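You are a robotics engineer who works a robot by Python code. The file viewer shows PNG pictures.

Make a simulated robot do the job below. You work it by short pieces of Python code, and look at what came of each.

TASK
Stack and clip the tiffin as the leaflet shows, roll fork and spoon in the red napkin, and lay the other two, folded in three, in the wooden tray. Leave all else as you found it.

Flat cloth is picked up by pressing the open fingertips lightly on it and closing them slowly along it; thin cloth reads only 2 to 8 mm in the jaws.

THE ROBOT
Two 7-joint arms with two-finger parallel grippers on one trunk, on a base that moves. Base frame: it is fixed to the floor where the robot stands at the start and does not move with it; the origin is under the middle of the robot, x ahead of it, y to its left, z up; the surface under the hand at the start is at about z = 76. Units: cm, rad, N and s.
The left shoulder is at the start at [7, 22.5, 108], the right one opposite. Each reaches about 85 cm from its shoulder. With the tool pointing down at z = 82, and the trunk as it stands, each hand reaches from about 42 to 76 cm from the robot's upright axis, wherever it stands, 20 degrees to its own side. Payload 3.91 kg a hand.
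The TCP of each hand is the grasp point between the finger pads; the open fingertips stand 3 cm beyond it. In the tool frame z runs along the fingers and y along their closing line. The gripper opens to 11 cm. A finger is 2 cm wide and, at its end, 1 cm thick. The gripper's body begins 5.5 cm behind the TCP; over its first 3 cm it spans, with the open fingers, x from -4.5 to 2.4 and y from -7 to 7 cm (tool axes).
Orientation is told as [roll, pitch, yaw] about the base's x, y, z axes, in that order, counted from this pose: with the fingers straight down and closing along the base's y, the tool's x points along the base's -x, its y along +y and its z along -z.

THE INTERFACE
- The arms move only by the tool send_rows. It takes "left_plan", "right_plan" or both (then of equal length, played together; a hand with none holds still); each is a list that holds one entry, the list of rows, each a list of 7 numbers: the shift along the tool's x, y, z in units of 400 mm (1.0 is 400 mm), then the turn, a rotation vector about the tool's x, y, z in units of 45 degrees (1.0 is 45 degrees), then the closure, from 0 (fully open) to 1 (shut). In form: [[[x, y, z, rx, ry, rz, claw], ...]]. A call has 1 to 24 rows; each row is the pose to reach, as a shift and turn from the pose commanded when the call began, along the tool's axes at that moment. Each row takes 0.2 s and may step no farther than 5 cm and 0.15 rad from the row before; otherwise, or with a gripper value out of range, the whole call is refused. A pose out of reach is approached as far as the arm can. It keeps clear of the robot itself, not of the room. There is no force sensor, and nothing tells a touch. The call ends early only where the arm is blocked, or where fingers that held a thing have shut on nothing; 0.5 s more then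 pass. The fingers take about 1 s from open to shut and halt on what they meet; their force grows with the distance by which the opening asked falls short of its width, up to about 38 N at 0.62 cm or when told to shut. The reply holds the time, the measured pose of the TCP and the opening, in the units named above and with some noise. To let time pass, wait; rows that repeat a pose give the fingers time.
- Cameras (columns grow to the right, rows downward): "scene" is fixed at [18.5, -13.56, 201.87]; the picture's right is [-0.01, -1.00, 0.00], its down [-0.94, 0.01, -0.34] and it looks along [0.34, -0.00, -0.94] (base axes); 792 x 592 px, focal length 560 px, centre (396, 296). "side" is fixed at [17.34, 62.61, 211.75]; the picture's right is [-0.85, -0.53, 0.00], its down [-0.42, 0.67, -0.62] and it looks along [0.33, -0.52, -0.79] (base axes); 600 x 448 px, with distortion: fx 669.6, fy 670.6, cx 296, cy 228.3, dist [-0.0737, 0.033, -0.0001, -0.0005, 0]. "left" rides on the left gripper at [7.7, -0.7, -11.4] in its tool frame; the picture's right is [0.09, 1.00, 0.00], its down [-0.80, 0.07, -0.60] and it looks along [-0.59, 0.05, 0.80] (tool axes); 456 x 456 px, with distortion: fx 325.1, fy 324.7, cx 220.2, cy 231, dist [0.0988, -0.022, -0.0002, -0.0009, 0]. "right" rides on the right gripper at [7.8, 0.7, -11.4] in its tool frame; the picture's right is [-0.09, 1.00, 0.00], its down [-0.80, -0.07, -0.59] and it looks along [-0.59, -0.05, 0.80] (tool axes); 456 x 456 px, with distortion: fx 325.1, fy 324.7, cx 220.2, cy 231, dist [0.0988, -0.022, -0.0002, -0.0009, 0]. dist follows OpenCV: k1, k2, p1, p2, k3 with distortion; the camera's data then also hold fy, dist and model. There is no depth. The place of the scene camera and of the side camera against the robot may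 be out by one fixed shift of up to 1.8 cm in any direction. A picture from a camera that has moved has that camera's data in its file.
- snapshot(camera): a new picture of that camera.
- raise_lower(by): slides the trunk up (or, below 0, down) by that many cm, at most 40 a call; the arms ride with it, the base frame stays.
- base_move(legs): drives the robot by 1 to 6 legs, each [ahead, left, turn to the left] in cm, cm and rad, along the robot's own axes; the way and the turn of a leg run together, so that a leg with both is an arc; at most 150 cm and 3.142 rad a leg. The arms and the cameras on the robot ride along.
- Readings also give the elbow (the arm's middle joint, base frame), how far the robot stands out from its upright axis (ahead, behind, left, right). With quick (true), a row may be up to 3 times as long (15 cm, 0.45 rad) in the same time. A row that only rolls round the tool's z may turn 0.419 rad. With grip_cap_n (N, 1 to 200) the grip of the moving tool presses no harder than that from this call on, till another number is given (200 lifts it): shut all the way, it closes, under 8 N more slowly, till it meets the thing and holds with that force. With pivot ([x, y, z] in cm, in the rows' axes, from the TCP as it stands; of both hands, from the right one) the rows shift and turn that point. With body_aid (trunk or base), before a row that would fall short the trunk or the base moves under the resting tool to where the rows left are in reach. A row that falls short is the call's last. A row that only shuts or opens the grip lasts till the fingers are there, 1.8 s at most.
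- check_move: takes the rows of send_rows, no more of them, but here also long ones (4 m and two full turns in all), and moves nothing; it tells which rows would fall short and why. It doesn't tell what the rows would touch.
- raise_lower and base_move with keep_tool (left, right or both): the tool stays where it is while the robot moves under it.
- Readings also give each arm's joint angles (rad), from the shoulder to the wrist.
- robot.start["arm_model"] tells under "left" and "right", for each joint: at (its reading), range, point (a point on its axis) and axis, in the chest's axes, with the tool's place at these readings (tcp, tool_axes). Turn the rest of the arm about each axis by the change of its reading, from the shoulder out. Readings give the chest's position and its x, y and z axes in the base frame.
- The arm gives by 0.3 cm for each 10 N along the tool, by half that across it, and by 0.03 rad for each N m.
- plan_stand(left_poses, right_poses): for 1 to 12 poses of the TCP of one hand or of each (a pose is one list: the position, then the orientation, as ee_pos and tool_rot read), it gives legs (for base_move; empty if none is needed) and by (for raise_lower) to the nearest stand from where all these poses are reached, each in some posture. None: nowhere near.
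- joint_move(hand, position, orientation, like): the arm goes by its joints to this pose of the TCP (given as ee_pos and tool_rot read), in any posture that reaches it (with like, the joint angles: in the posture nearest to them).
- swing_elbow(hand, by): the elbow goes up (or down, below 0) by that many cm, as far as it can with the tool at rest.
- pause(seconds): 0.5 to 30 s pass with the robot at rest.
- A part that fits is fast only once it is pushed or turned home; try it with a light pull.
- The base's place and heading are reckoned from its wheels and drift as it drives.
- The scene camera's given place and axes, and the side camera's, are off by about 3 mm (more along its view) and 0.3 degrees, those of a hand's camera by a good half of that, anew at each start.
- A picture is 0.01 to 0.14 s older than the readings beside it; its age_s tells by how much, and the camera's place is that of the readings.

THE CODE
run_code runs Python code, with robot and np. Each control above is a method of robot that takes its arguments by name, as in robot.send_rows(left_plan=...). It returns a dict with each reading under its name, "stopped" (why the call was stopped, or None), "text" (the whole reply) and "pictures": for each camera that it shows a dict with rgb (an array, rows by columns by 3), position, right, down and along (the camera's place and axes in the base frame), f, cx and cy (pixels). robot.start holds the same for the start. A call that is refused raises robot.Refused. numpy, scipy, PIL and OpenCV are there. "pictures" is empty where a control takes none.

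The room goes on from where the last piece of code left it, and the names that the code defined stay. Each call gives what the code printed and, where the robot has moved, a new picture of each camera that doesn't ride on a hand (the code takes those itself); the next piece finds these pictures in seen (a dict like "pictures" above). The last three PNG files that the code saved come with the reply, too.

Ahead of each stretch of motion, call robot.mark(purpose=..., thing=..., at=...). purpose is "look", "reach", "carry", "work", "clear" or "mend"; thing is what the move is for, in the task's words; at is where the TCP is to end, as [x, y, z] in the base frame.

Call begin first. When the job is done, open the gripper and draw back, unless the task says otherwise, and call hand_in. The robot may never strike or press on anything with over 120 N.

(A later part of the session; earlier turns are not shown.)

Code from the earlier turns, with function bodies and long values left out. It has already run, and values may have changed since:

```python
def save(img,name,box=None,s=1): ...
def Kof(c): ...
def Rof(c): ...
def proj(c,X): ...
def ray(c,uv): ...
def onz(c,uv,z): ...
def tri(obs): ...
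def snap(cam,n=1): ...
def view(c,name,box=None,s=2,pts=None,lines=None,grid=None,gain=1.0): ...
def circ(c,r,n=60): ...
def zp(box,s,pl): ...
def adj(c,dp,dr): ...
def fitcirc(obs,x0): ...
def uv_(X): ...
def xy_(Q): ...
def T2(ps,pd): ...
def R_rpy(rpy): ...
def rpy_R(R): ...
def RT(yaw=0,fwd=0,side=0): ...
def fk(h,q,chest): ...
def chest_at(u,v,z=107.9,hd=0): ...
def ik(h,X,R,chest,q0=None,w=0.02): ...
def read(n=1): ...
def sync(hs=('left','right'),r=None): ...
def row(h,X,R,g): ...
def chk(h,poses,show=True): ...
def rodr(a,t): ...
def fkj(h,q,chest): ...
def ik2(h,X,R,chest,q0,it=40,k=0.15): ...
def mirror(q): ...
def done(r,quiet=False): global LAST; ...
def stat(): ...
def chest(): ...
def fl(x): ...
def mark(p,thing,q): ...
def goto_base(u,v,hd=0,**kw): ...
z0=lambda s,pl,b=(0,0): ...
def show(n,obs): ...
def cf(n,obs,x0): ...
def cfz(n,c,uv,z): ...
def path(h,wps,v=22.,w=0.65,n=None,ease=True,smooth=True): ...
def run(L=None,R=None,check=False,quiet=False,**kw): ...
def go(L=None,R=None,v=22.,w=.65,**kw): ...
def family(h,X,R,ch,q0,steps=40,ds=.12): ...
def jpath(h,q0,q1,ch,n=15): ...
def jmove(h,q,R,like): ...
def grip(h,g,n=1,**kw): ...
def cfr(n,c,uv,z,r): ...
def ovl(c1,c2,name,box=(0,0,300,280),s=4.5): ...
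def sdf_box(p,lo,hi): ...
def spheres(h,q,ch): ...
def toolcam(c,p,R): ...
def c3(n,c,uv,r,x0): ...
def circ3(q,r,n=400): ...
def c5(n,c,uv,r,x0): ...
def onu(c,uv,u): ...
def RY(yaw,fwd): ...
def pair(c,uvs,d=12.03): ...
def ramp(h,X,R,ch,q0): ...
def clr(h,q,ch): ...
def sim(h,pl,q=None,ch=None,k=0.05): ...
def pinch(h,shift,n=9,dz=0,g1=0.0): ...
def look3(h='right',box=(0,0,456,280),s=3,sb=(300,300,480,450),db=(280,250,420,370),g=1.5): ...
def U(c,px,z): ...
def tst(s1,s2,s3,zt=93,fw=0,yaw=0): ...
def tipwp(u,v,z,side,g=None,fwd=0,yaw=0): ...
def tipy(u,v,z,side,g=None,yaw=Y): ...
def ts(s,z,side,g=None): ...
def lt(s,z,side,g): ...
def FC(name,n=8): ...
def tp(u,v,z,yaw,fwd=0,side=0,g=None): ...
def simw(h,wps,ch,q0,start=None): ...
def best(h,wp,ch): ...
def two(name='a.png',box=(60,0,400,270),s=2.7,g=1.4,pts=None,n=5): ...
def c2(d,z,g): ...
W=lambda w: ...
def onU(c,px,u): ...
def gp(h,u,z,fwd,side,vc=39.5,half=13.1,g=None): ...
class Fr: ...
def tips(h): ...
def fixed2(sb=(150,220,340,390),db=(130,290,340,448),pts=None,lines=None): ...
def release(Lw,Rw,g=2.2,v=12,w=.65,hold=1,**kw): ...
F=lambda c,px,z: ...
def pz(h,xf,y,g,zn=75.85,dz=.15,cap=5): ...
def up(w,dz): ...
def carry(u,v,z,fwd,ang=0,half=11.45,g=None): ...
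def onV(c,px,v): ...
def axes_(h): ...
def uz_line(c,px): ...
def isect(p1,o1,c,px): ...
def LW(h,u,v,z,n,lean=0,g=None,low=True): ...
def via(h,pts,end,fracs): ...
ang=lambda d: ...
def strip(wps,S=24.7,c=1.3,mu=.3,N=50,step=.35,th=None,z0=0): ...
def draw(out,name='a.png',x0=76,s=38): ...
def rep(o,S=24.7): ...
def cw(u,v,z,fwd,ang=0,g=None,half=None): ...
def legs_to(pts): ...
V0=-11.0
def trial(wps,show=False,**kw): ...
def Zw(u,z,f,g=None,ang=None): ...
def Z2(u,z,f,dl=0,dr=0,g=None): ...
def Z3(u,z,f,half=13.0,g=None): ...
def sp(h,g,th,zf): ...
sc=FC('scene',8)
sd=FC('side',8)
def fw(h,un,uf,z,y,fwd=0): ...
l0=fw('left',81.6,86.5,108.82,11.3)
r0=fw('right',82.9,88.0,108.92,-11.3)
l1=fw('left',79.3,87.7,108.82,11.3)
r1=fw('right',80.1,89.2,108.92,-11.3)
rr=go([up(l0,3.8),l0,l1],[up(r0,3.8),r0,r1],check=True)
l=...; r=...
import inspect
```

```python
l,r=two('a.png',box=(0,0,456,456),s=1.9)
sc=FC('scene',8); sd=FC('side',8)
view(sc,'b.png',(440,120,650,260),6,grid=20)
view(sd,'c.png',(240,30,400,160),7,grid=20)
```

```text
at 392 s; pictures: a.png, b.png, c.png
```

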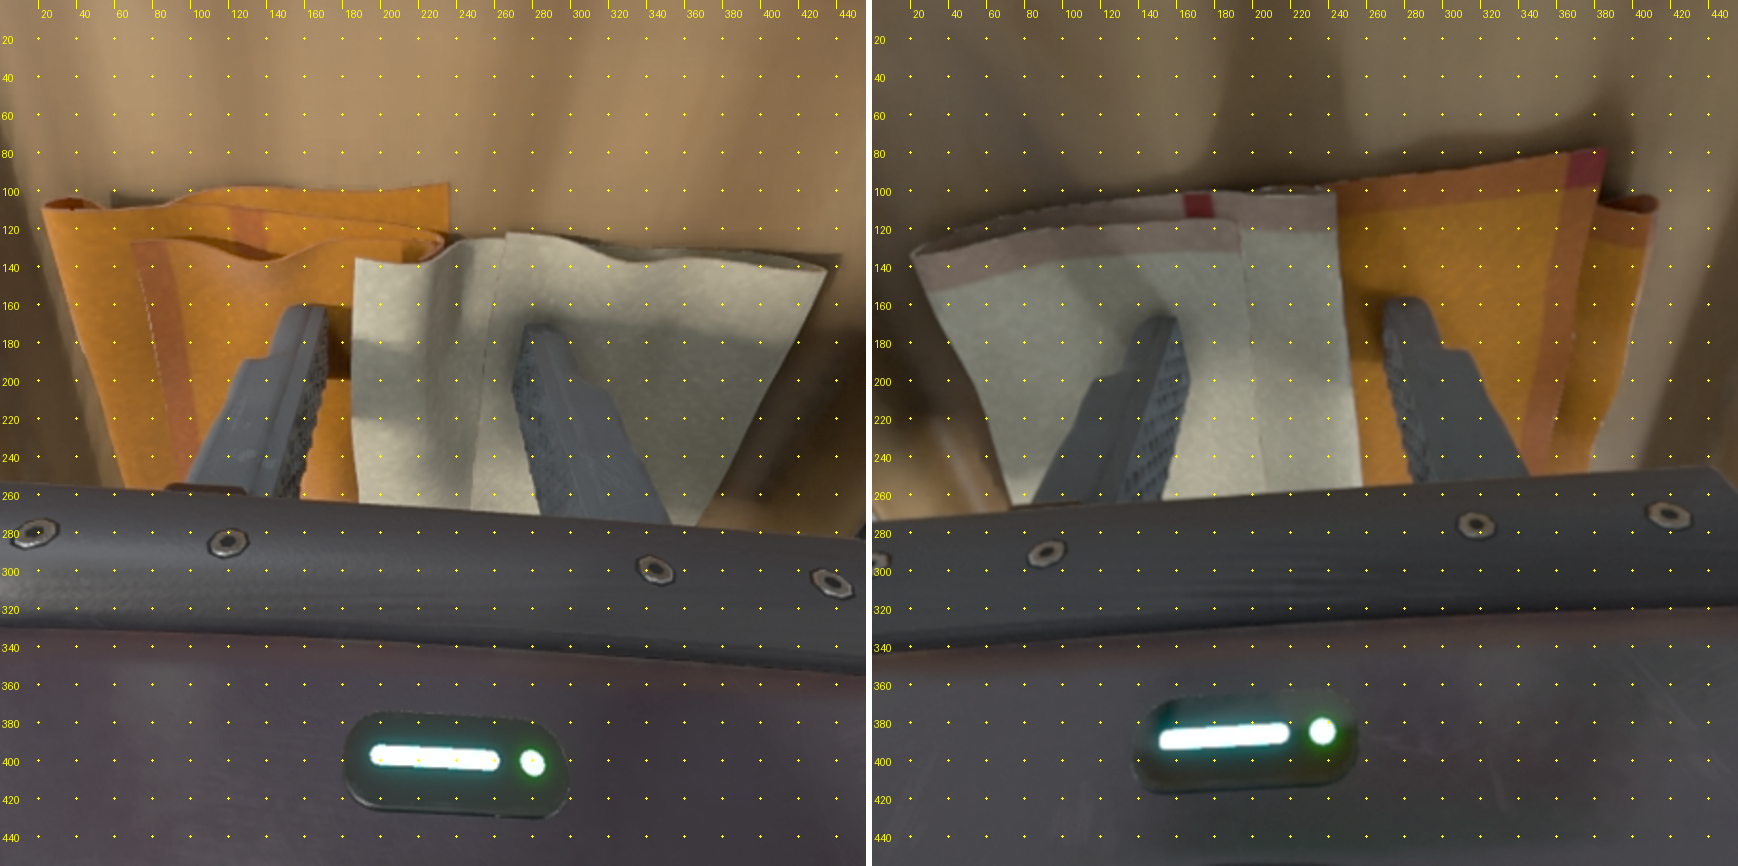

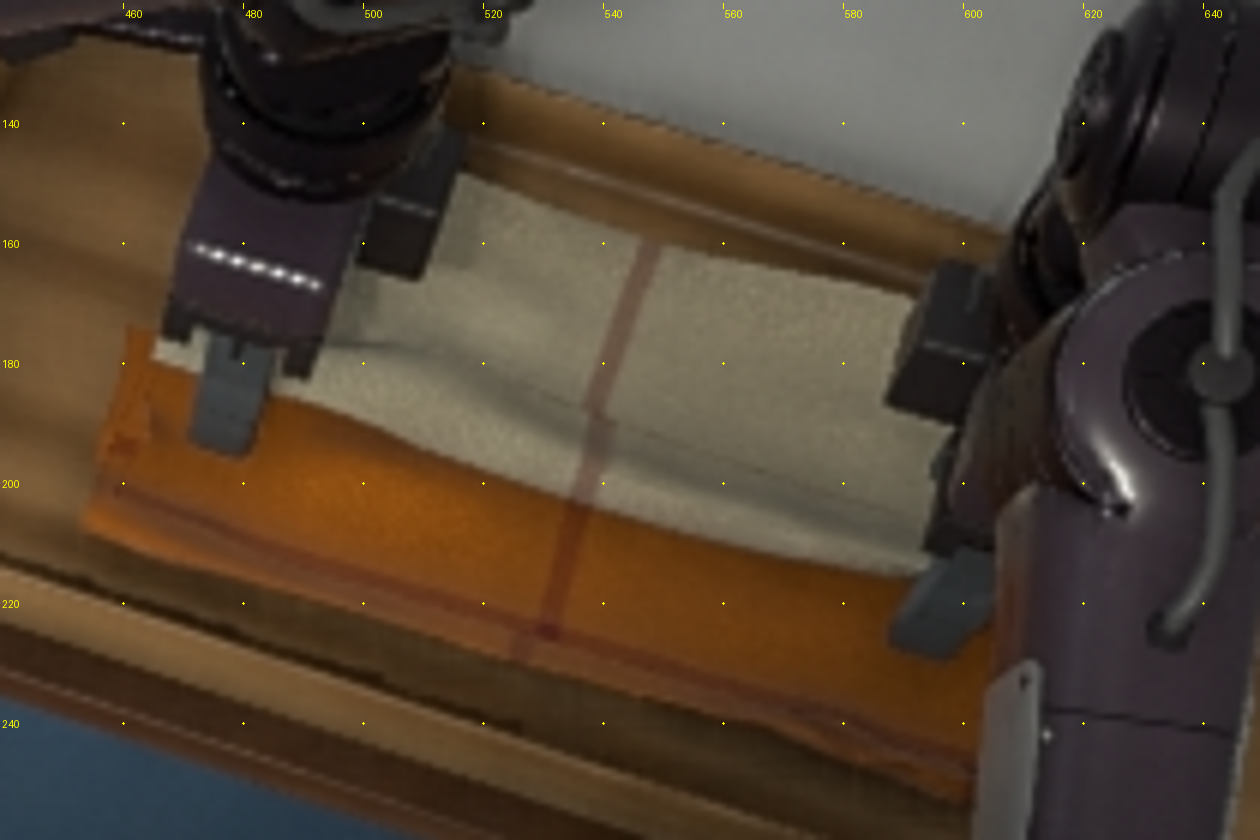

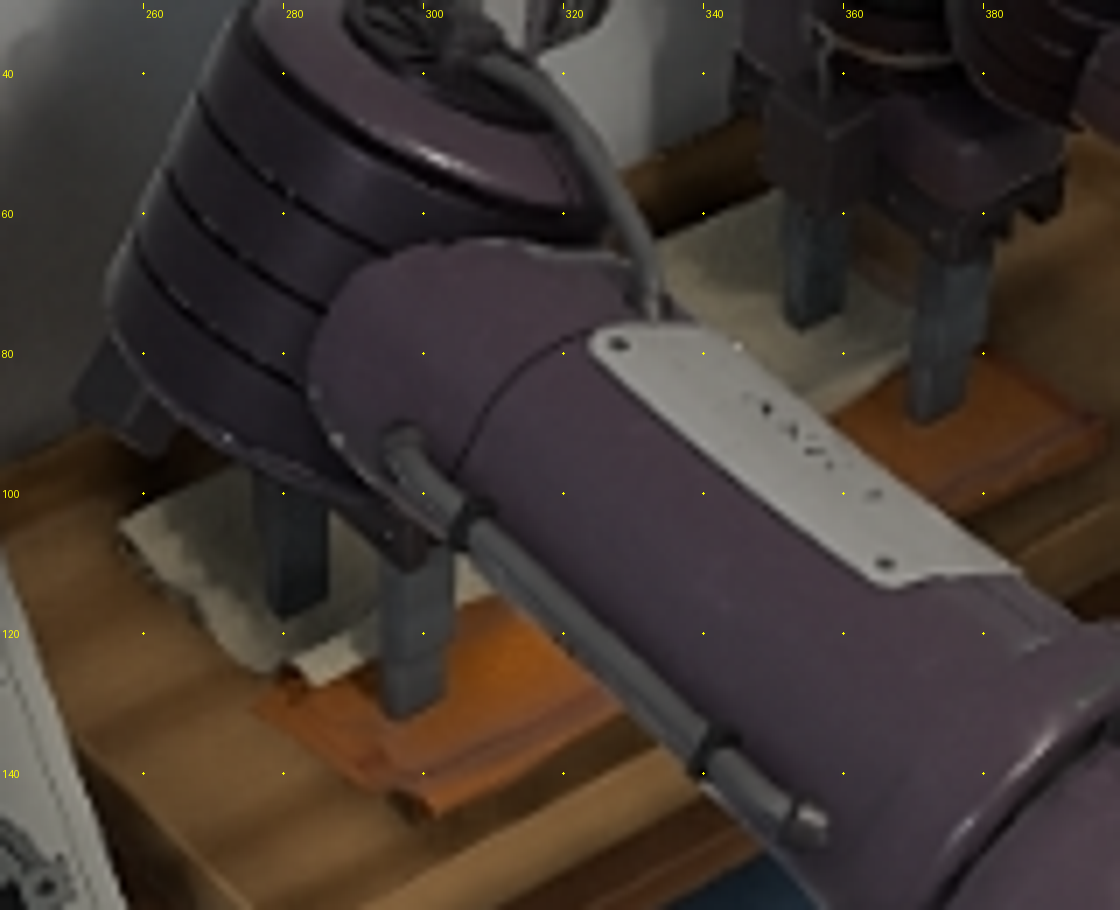

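```python
mark('mend','the two folded napkins in the tray',l1[0])
PL=path('left',[l1],n=6,ease=False); PR=path('right',[r1],n=6,ease=False)
PL.append(PL[-1]); PR.append(PR[-1])
run(PL,PR)
l,r=two('a.png',box=(0,40,456,300),s=2.0)
sc=FC('scene',8); sd=FC('side',8)
view(sc,'b.png',(440,120,650,260),6,grid=20)
view(sd,'c.png',(240,30,400,160),7,grid=20)
```

```text
left uv [ 83.42   0.6  112.04] z [ 0. -0. -1.] x [-0.04  1.   -0.  ] open 8.42 q [ 1.73  0.16 -2.13  1.08 -1.16  0.38  0.99] elb [ 60.21  16.74 148.  ]
right uv [ 84.62 -22.07 112.13] z [ 0. -0. -1.] x [ 0.04 -1.    0.  ] open 9.07 q [ 0.63 -0.08 -0.18  1.28  0.11 -1.91 -1.51] elb [ 50.02 -28.65 121.2 ]
base [23.61 -9.3 ] hd 0.6 chest z 144.21 t 393.6
 err left [-0.08  0.3   0.22] [-0.11 -0.18 -0.14]
 err right [-0.03  0.23  0.21] [-0.16 -0.18 -0.06]
at 394 s; pictures: scene, side, a.png, b.png, c.png
```

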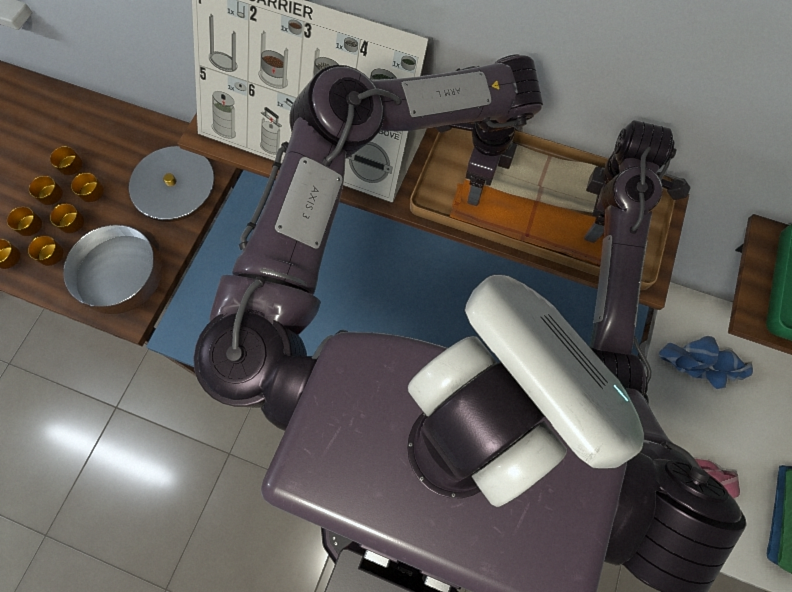

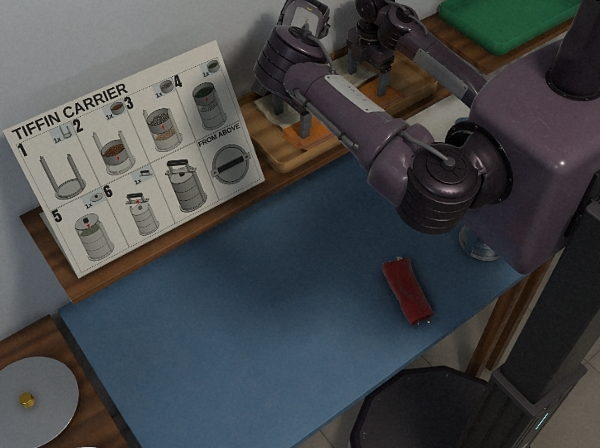

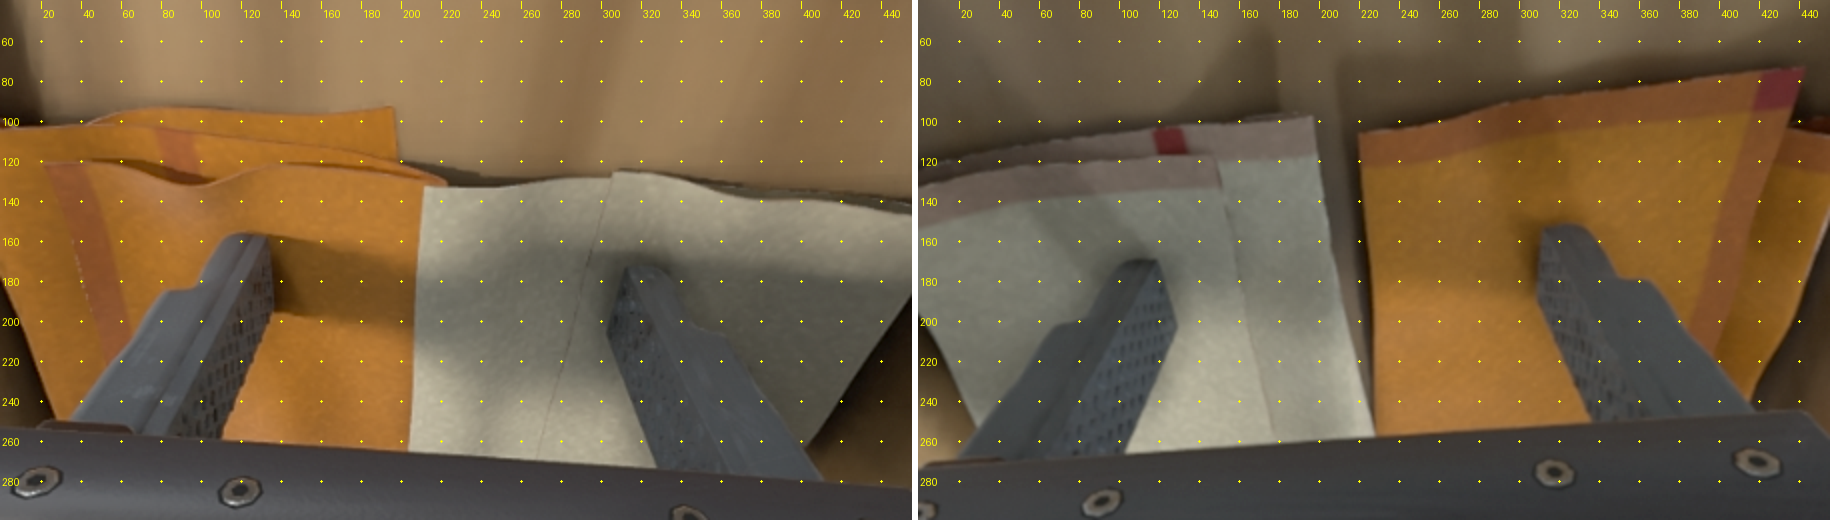

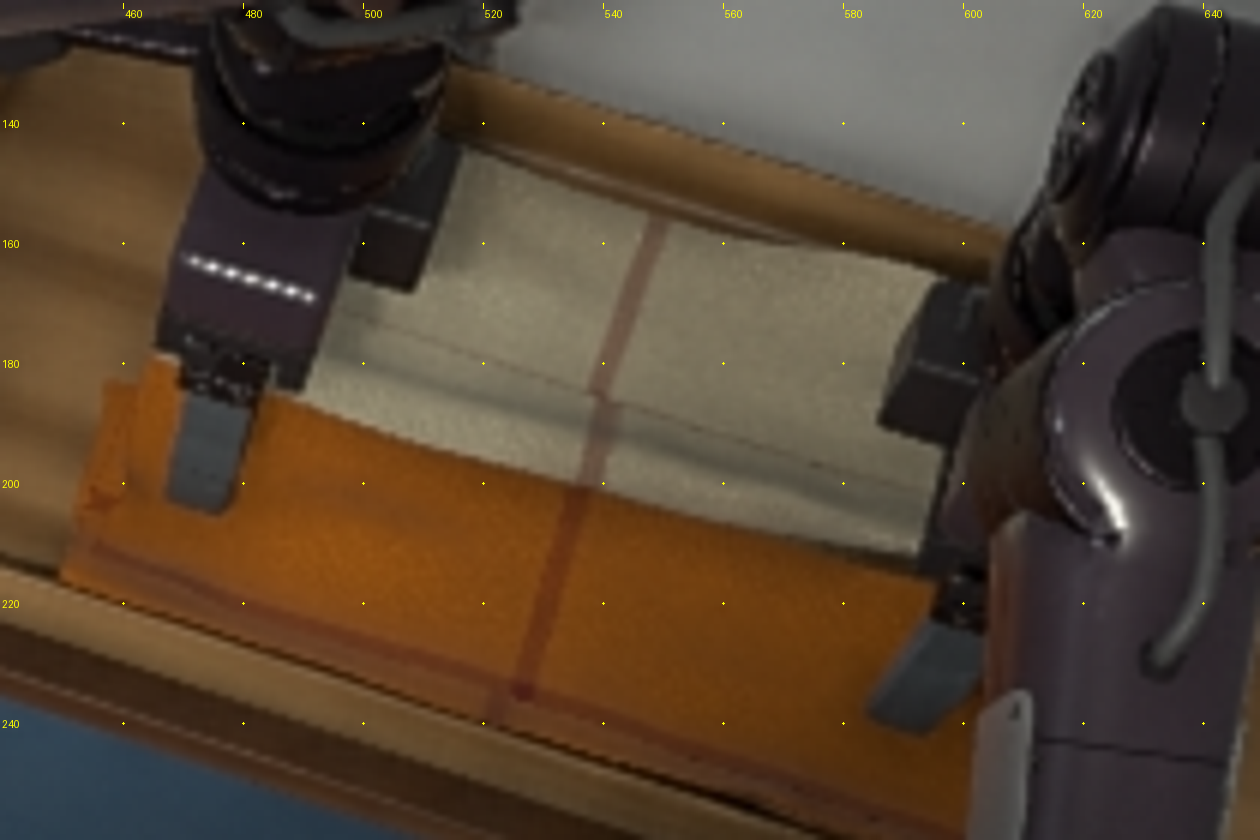

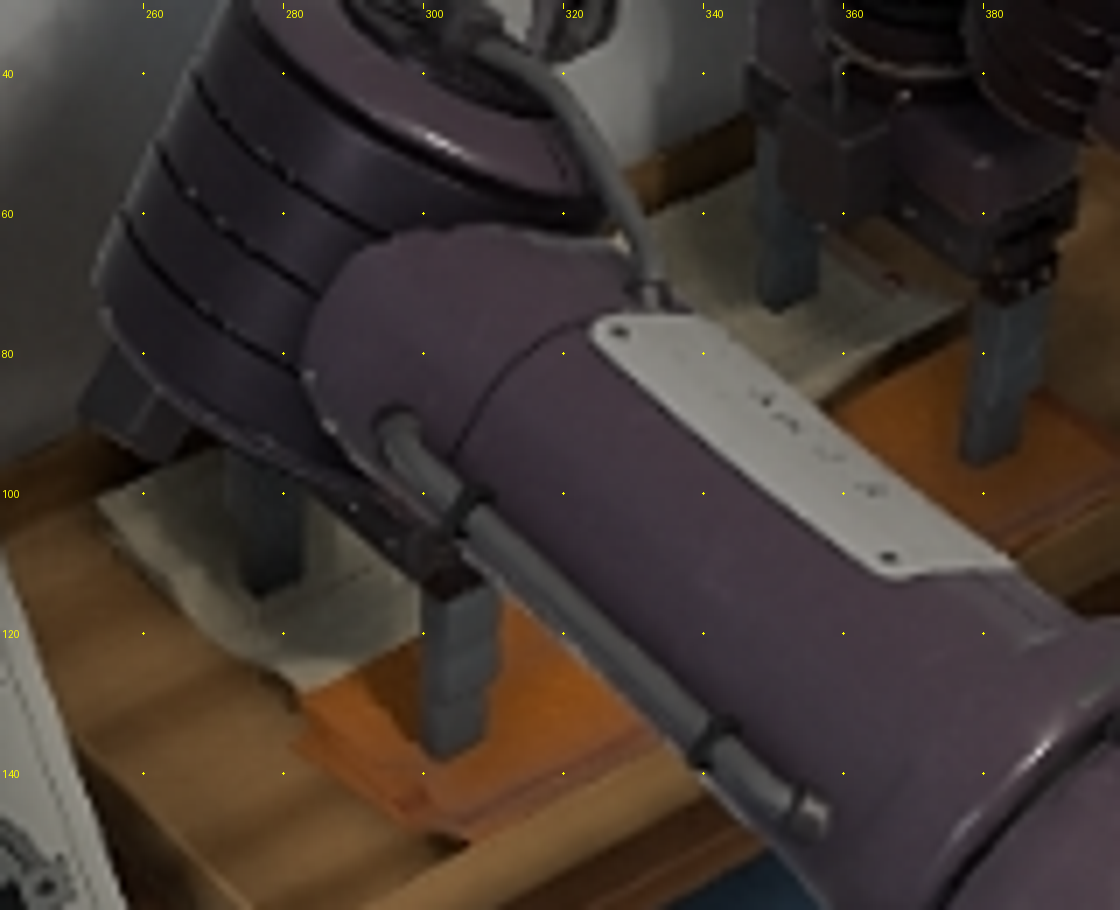

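```python
for nm,c,px,z in [('L cream near fold',l,(211,132),109.6),('L cream near fold',l,(204,262),109.6),('L top edge',l,(305,126),109.3),('L top edge',l,(292,170),109.1),('L top edge',l,(270,265),109.1),('L far fold',l,(455,187),109.3),('L far fold',l,(402,262),109.3),
  ('L orange top edge',l,(23,120),109.4),('L orange far fold',l,(222,130),109.3),('L orange bottom edge',l,(196,93),108.8),
  ('R cream near fold',r,(196,98),109.4),('R cream near fold',r,(226,255),109.4),('R top edge',r,(148,117),109.3),('R top edge',r,(176,255),109.2),('R far fold',r,(0,180),109.3),('R far fold',r,(30,255),109.3),('R orange far fold',r,(219,106),109.3),('R orange top edge',r,(442,73),109.8)]:
    print(nm,U(c,px,z))
for nm,px,z in [('near fold mid',(536,200),109.6),('top edge mid',(540,186),109.3),('far fold mid',(549,155),109.3),('orange top edge mid',(522,240),109.5)]:
    print(nm,U(sc,px,z))
```

```text
L cream near fold [[ 82.72   3.34 109.6 ]]
L cream near fold [[ 83.16  -4.19 109.6 ]]
L top edge [[ 86.75   3.99 109.3 ]]
L top edge [[ 86.8    1.82 109.1 ]]
L top edge [[ 87.12  -4.38 109.1 ]]
L far fold [[ 94.62   1.9  109.3 ]]
L far fold [[ 94.4   -2.98 109.3 ]]
L orange top edge [[ 74.93   2.65 109.4 ]]
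L orange far fold [[ 83.19   3.38 109.3 ]]
L orange bottom edge [[ 81.93   4.61 108.8 ]]
R cream near fold [[ 85.43 -26.2  109.4 ]]
R cream near fold [[ 84.49 -17.59 109.4 ]]
R top edge [[ 87.58 -25.48 109.3 ]]
R top edge [[ 87.41 -17.54 109.2 ]]
R far fold [[ 95.08 -22.7  109.3 ]]
R far fold [[ 95.53 -18.02 109.3 ]]
R orange far fold [[ 84.5  -25.82 109.3 ]]
R orange top edge [[ 76.08 -26.61 109.8 ]]
near fold mid [[ 83.49 -10.13 109.6 ]]
top edge mid [[ 86.9  -10.03 109.3 ]]
far fold mid [[ 94.27  -9.79 109.3 ]]
orange top edge mid [[ 74.56 -10.01 109.5 ]]
at 394 s; pictures: none, as the robot has not moved
```

```python
l=snap('left',10); r=snap('right',10)
view(l,'a.png',(190,100,456,220),6,gain=1.3,grid=20)
view(r,'b.png',(0,80,250,200),6,gain=1.5,grid=20)
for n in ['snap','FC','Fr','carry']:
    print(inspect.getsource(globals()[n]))
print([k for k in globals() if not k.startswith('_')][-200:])
```

```text
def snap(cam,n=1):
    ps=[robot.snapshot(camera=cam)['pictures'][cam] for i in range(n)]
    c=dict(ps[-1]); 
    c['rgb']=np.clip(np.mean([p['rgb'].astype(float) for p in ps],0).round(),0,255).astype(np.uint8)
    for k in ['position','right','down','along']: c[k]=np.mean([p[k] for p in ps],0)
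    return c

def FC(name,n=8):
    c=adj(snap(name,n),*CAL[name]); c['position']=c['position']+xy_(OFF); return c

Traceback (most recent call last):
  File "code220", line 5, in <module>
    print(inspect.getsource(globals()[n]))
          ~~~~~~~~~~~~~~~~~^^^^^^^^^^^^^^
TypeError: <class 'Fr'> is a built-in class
at 394 s; pictures: a.png, b.png
```

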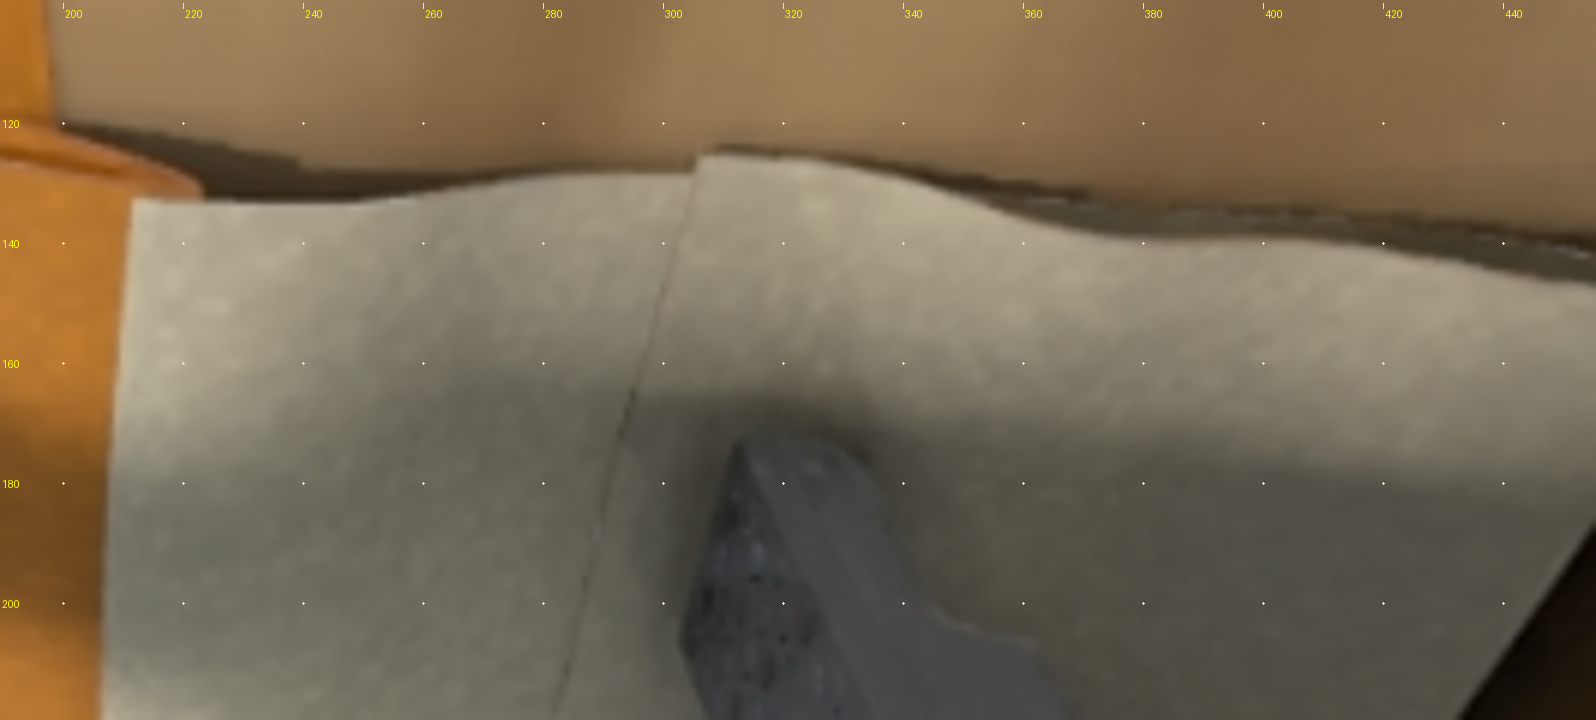

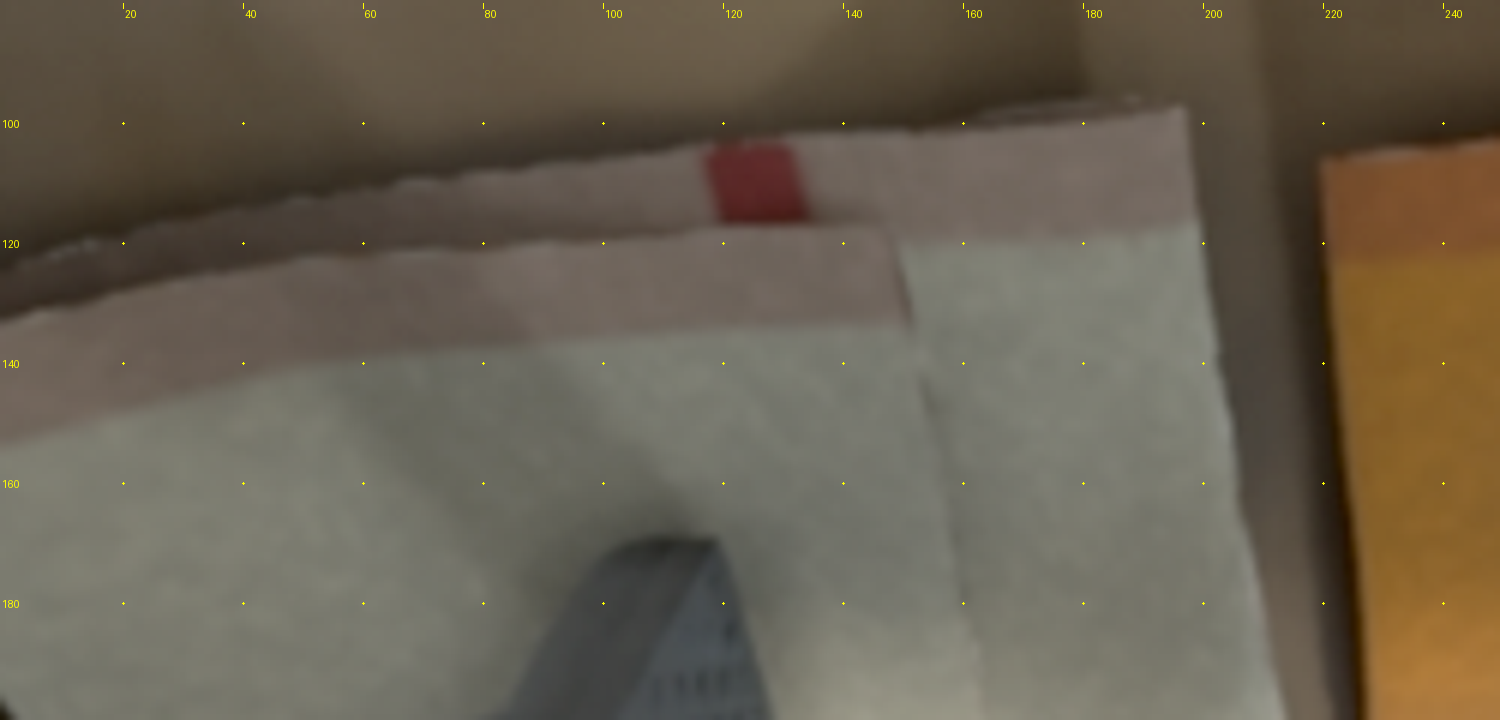

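```python
lh=fw('left',87.9,91.3,110.9,11.8,6); rh=fw('right',88.6,92.0,110.9,-11.5,6)
L=[up(l1,1.9),up(lh,.3),lh]; R_=[up(r1,1.9),up(rh,.3),rh]
L=[up(l1,1.9),lh]; R_=[up(r1,1.9),rh]
print(lh,rh)
r=go(L,R_,v=9,check=True)
```

```text
(array([ 89.29,   0.79, 114.06]), array([[ 0.32,  0.94,  0.1 ],
       [ 0.95, -0.32, -0.03],
       [-0.  ,  0.1 , -0.99]]), 3.3999999999999915) (array([ 89.99, -22.51, 114.06]), array([[-0.32, -0.94,  0.1 ],
       [-0.95,  0.32, -0.03],
       [-0.  , -0.1 , -0.99]]), 3.4000000000000057)
6 rows: every row is in reach
at 394 s; pictures: scene, side
```

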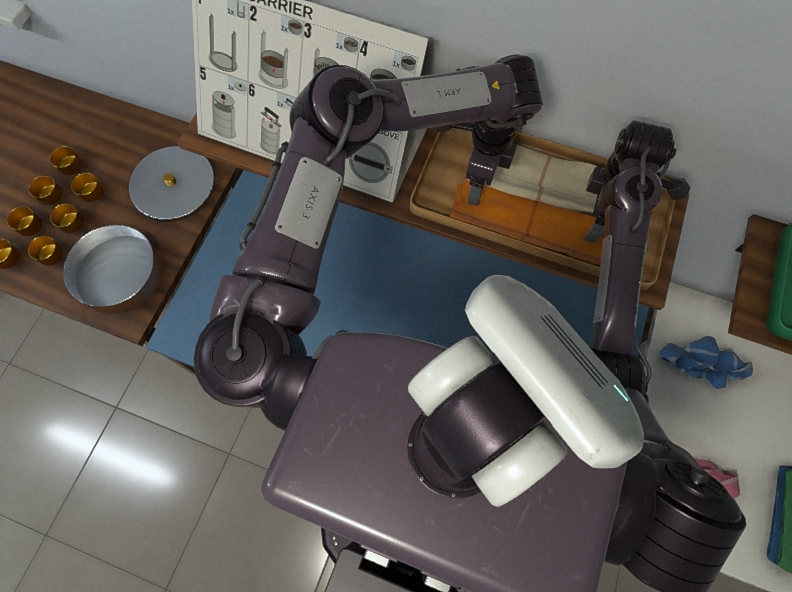

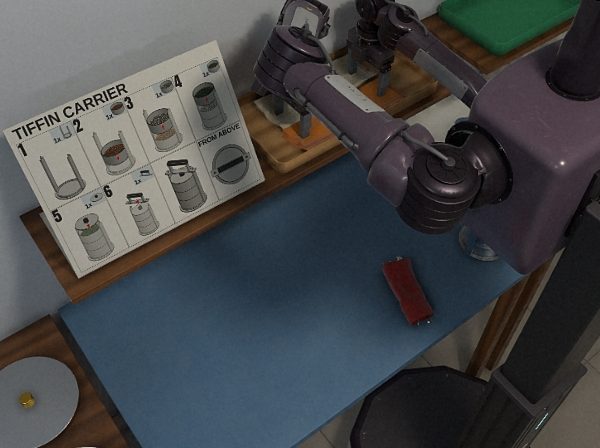

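```python
l_prev,r_prev=l,snap('right',5)
l_prev=snap('left',5)
mark('mend','cream napkin',lh[0])
go(L,R_,v=7)
l,r=two('a.png',box=(40,60,420,280),s=2.4)
sc=FC('scene',8); sd=FC('side',8)
view(sc,'b.png',(440,120,650,260),6,grid=20)
view(sd,'c.png',(240,30,400,160),7,grid=20)
```

```text
left uv [ 89.25   0.95 114.04] z [ 0.1   0.   -0.99] x [-0.04  1.    0.  ] open 3.43 q [ 1.72  0.06 -2.17  0.83 -1.14  0.42  0.89] elb [ 60.41  13.71 147.6 ]
right uv [ 89.99 -22.35 114.19] z [ 0.1   0.01 -0.99] x [ 0.04 -1.   -0.  ] open 3.37 q [ 0.76 -0.09 -0.14  1.12  0.09 -1.78 -1.52] elb [ 52.98 -28.26 124.  ]
base [23.61 -9.3 ] hd 0.6 chest z 144.2 t 395.5
 err left [-0.03  0.16 -0.02] [-0.01  0.21  0.03]
 err right [0.   0.16 0.13] [ 0.11  0.1  -0.06]
at 395 s; pictures: scene, side, a.png, b.png, c.png
```

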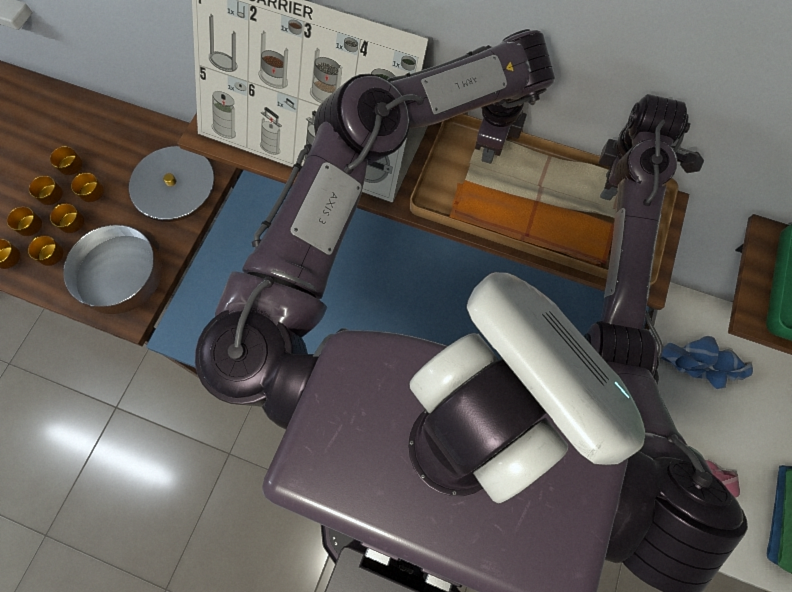

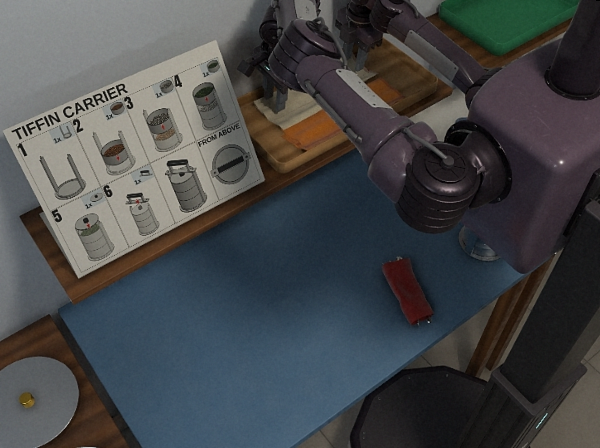

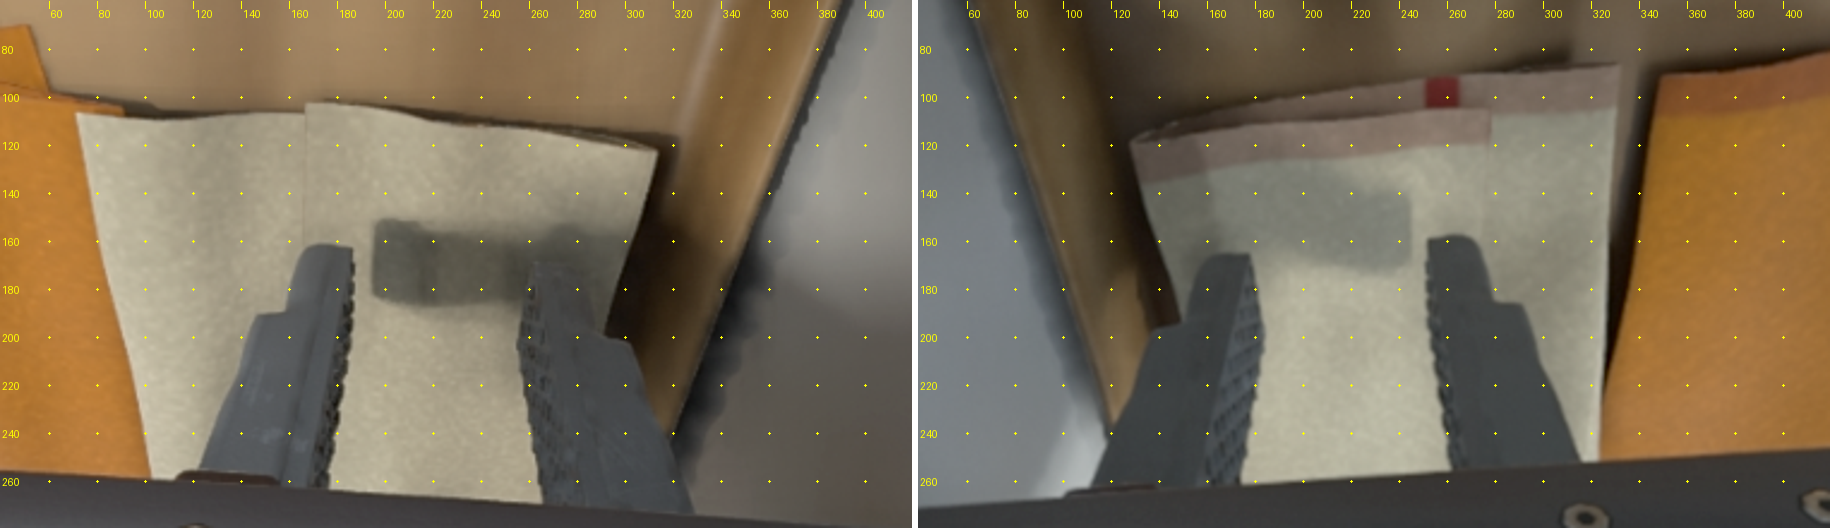

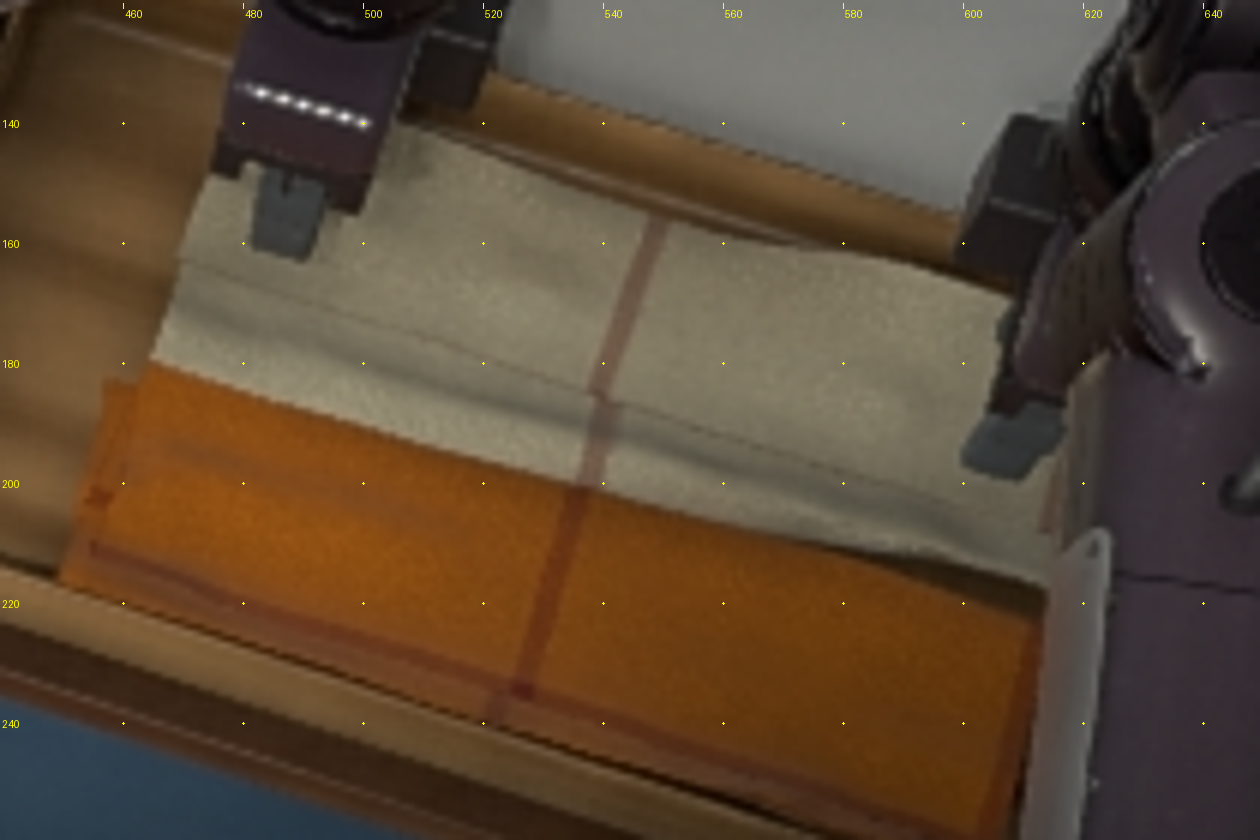

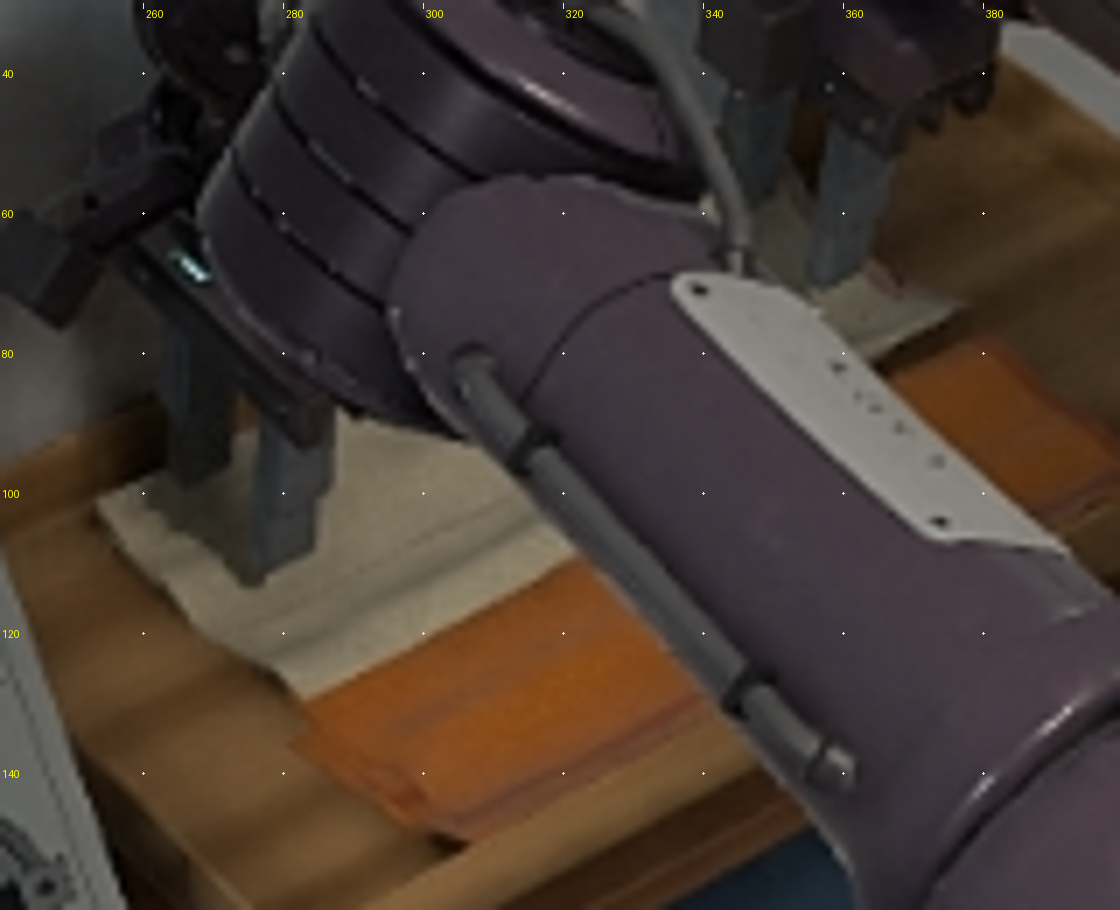

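```python
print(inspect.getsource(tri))
view(l,'a.png',(60,85,330,200),6,gain=1.2,grid=20)
view(r,'b.png',(110,70,360,190),6,gain=1.5,grid=20)
print('L near',tri([l_prev,l],[(211.5,132.5),(71,106.5)]))
print('L topc',tri([l_prev,l],[(306,125),(167,102)]))
print('R near',tri([r_prev,r],[(196.5,97),(331,86)]))
print('R topc',tri([r_prev,r],[(147,117),(277,104.5)]))
for nm,c,px,z in [('L far',l,(313,122),109.5),('L far',l,(292,198),109.5),('L top',l,(167,102),109.1),('L top',l,(166,155),109.1),('R far',r,(128,119),109.6),('R far',r,(148,190),109.6),('R top',r,(277,105),109.1),('R top',r,(276,150),109.1),('R near',r,(331,86),109.3),('R near',r,(324,245),109.3)]:
    print(nm,U(c,px,z))
```

```text
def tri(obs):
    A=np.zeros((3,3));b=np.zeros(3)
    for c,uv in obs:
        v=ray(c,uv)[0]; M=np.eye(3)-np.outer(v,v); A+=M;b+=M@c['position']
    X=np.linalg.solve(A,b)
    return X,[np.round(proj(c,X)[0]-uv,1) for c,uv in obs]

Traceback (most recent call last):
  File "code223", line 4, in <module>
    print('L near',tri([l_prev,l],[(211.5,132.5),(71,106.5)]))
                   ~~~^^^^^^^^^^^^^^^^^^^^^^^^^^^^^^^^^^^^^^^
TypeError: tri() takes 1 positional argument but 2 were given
at 395 s; pictures: a.png, b.png
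```

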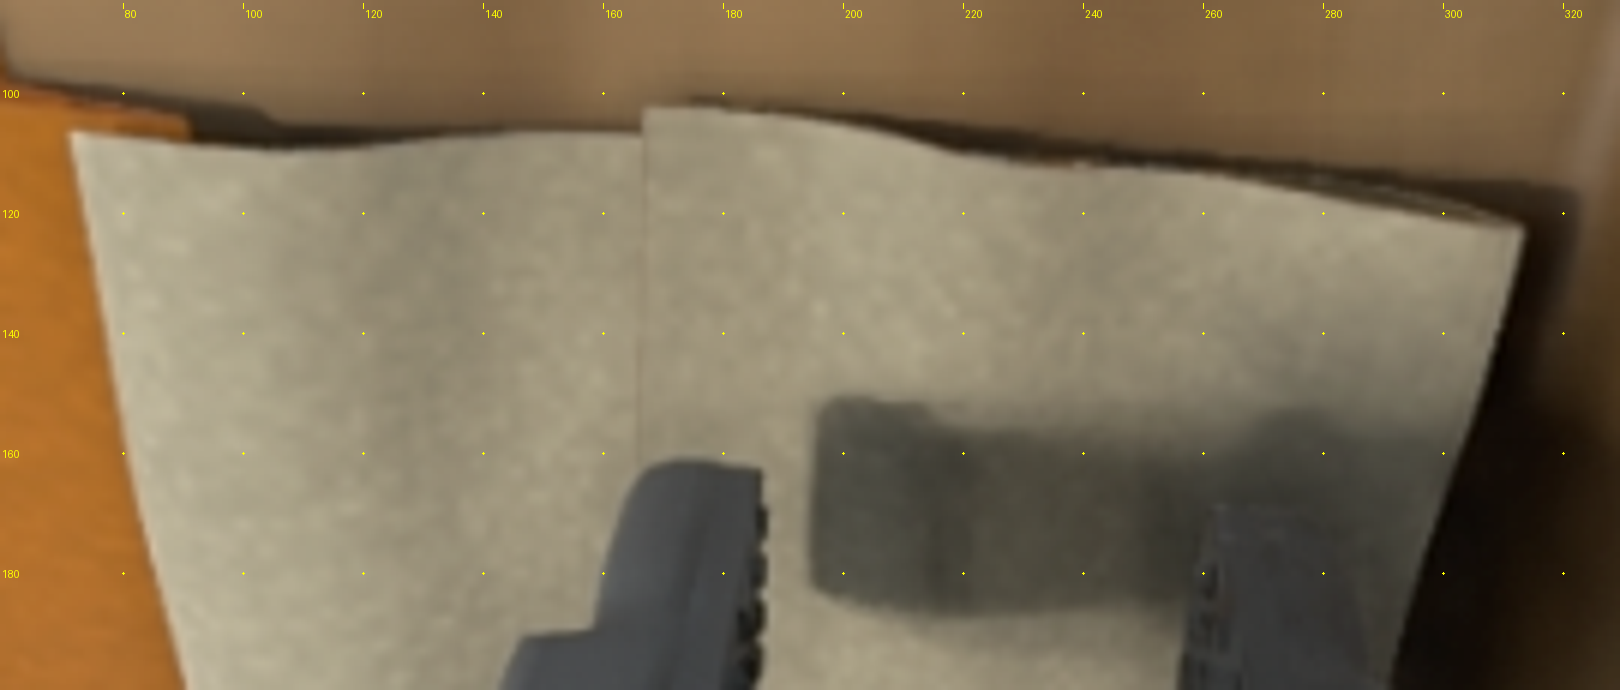

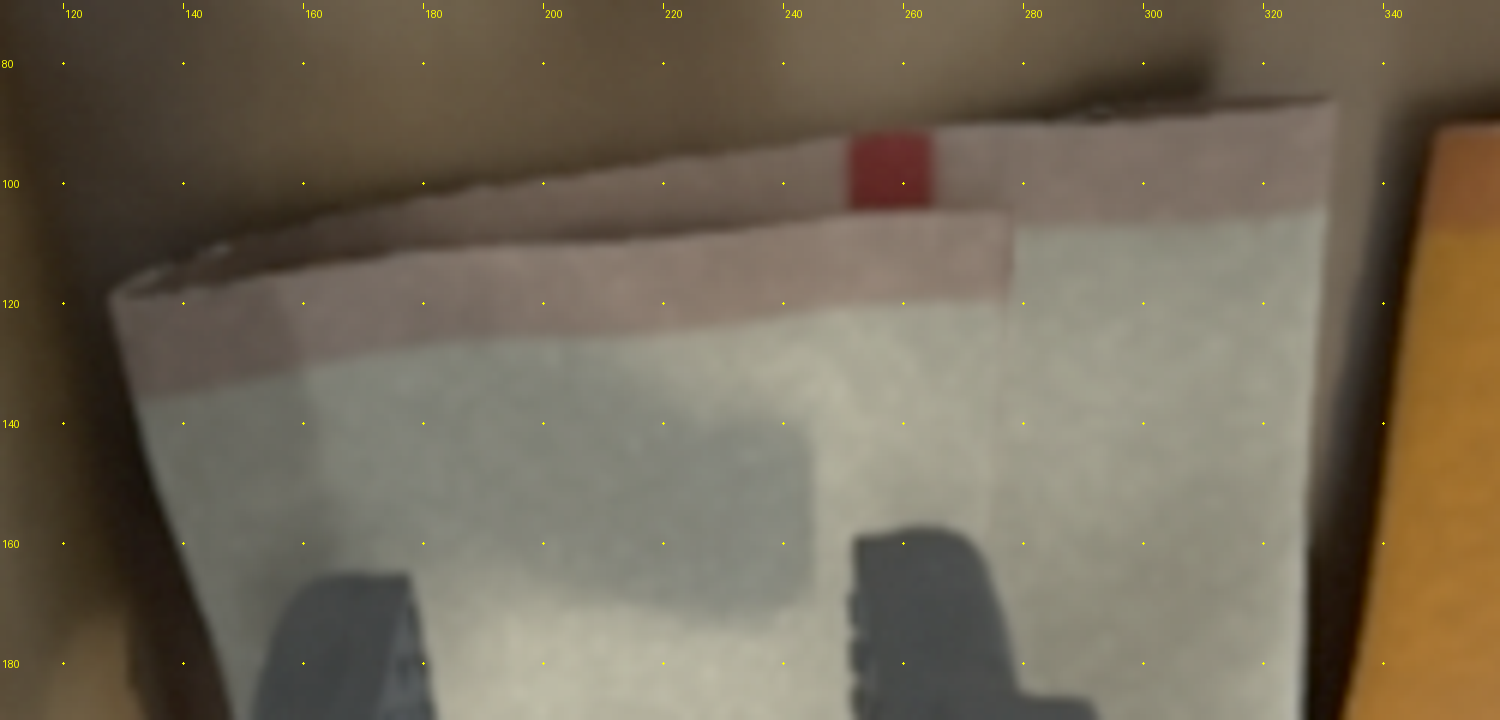

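```python
def T2(a,pa,b,pb):
    X,e=tri([(a,np.array(pa,float)),(b,np.array(pb,float))]); return uv_(X),e
print('L near',T2(l_prev,(211.5,132.5),l,(71,106.5)))
print('L topc',T2(l_prev,(306,125),l,(167,102)))
print('R near',T2(r_prev,(196.5,97),r,(331,86)))
print('R topc',T2(r_prev,(147,117),r,(277,104.5)))
print('R redsq',T2(r_prev,(117,104),r,(251,91.5)))
for nm,c,px,z in [('L far',l,(313,122),109.5),('L far',l,(292,198),109.5),('L top',l,(167,102),109.1),('L top',l,(166,155),109.1),('L ridge',l,(225,111),109.6),('L dip',l,(258,112.5),109.2),('R far',r,(128,119),109.6),('R far',r,(148,190),109.6),('R top',r,(277,105),109.1),('R top',r,(276,150),109.1),('R ridge',r,(218,109),109.4),('R dip',r,(185,110),109.2),('R near',r,(331,86),109.3),('R near',r,(324,245),109.3)]:
    print(nm,U(c,px,z))
```

```text
L near (array([ 82.75,   3.46, 109.76]), [array([ 0.4, -1.7]), array([-0.1,  1.7])])
L topc (array([ 86.85,   3.99, 109.05]), [array([ 0.2, -0.8]), array([-0.1,  0.7])])
R near (array([ 85.39, -26.28, 109.63]), [array([0. , 0.2]), array([ 0. , -0.2])])
R topc (array([ 87.64, -25.45, 109.2 ]), [array([-0. , -0.1]), array([-0. ,  0.1])])
R redsq (array([ 88.89, -25.96, 108.91]), [array([-0.1, -0.7]), array([0. , 0.6])])
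L far [[ 94.07   3.93 109.5 ]]
L far [[ 94.21  -0.45 109.5 ]]
L top [[ 86.86   4.04 109.1 ]]
L top [[ 86.88   1.4  109.1 ]]
L ridge [[ 89.58   4.07 109.6 ]]
L dip [[ 91.28   4.05 109.2 ]]
R far [[ 94.97 -24.97 109.6 ]]
R far [[ 94.73 -20.96 109.6 ]]
R top [[ 87.64 -25.41 109.1 ]]
R top [[ 87.54 -23.16 109.1 ]]
R ridge [[ 90.46 -25.37 109.4 ]]
R dip [[ 92.13 -25.28 109.2 ]]
R near [[ 85.33 -26.2  109.3 ]]
R near [[ 84.27 -17.01 109.3 ]]
at 395 s; pictures: none, as the robot has not moved
```

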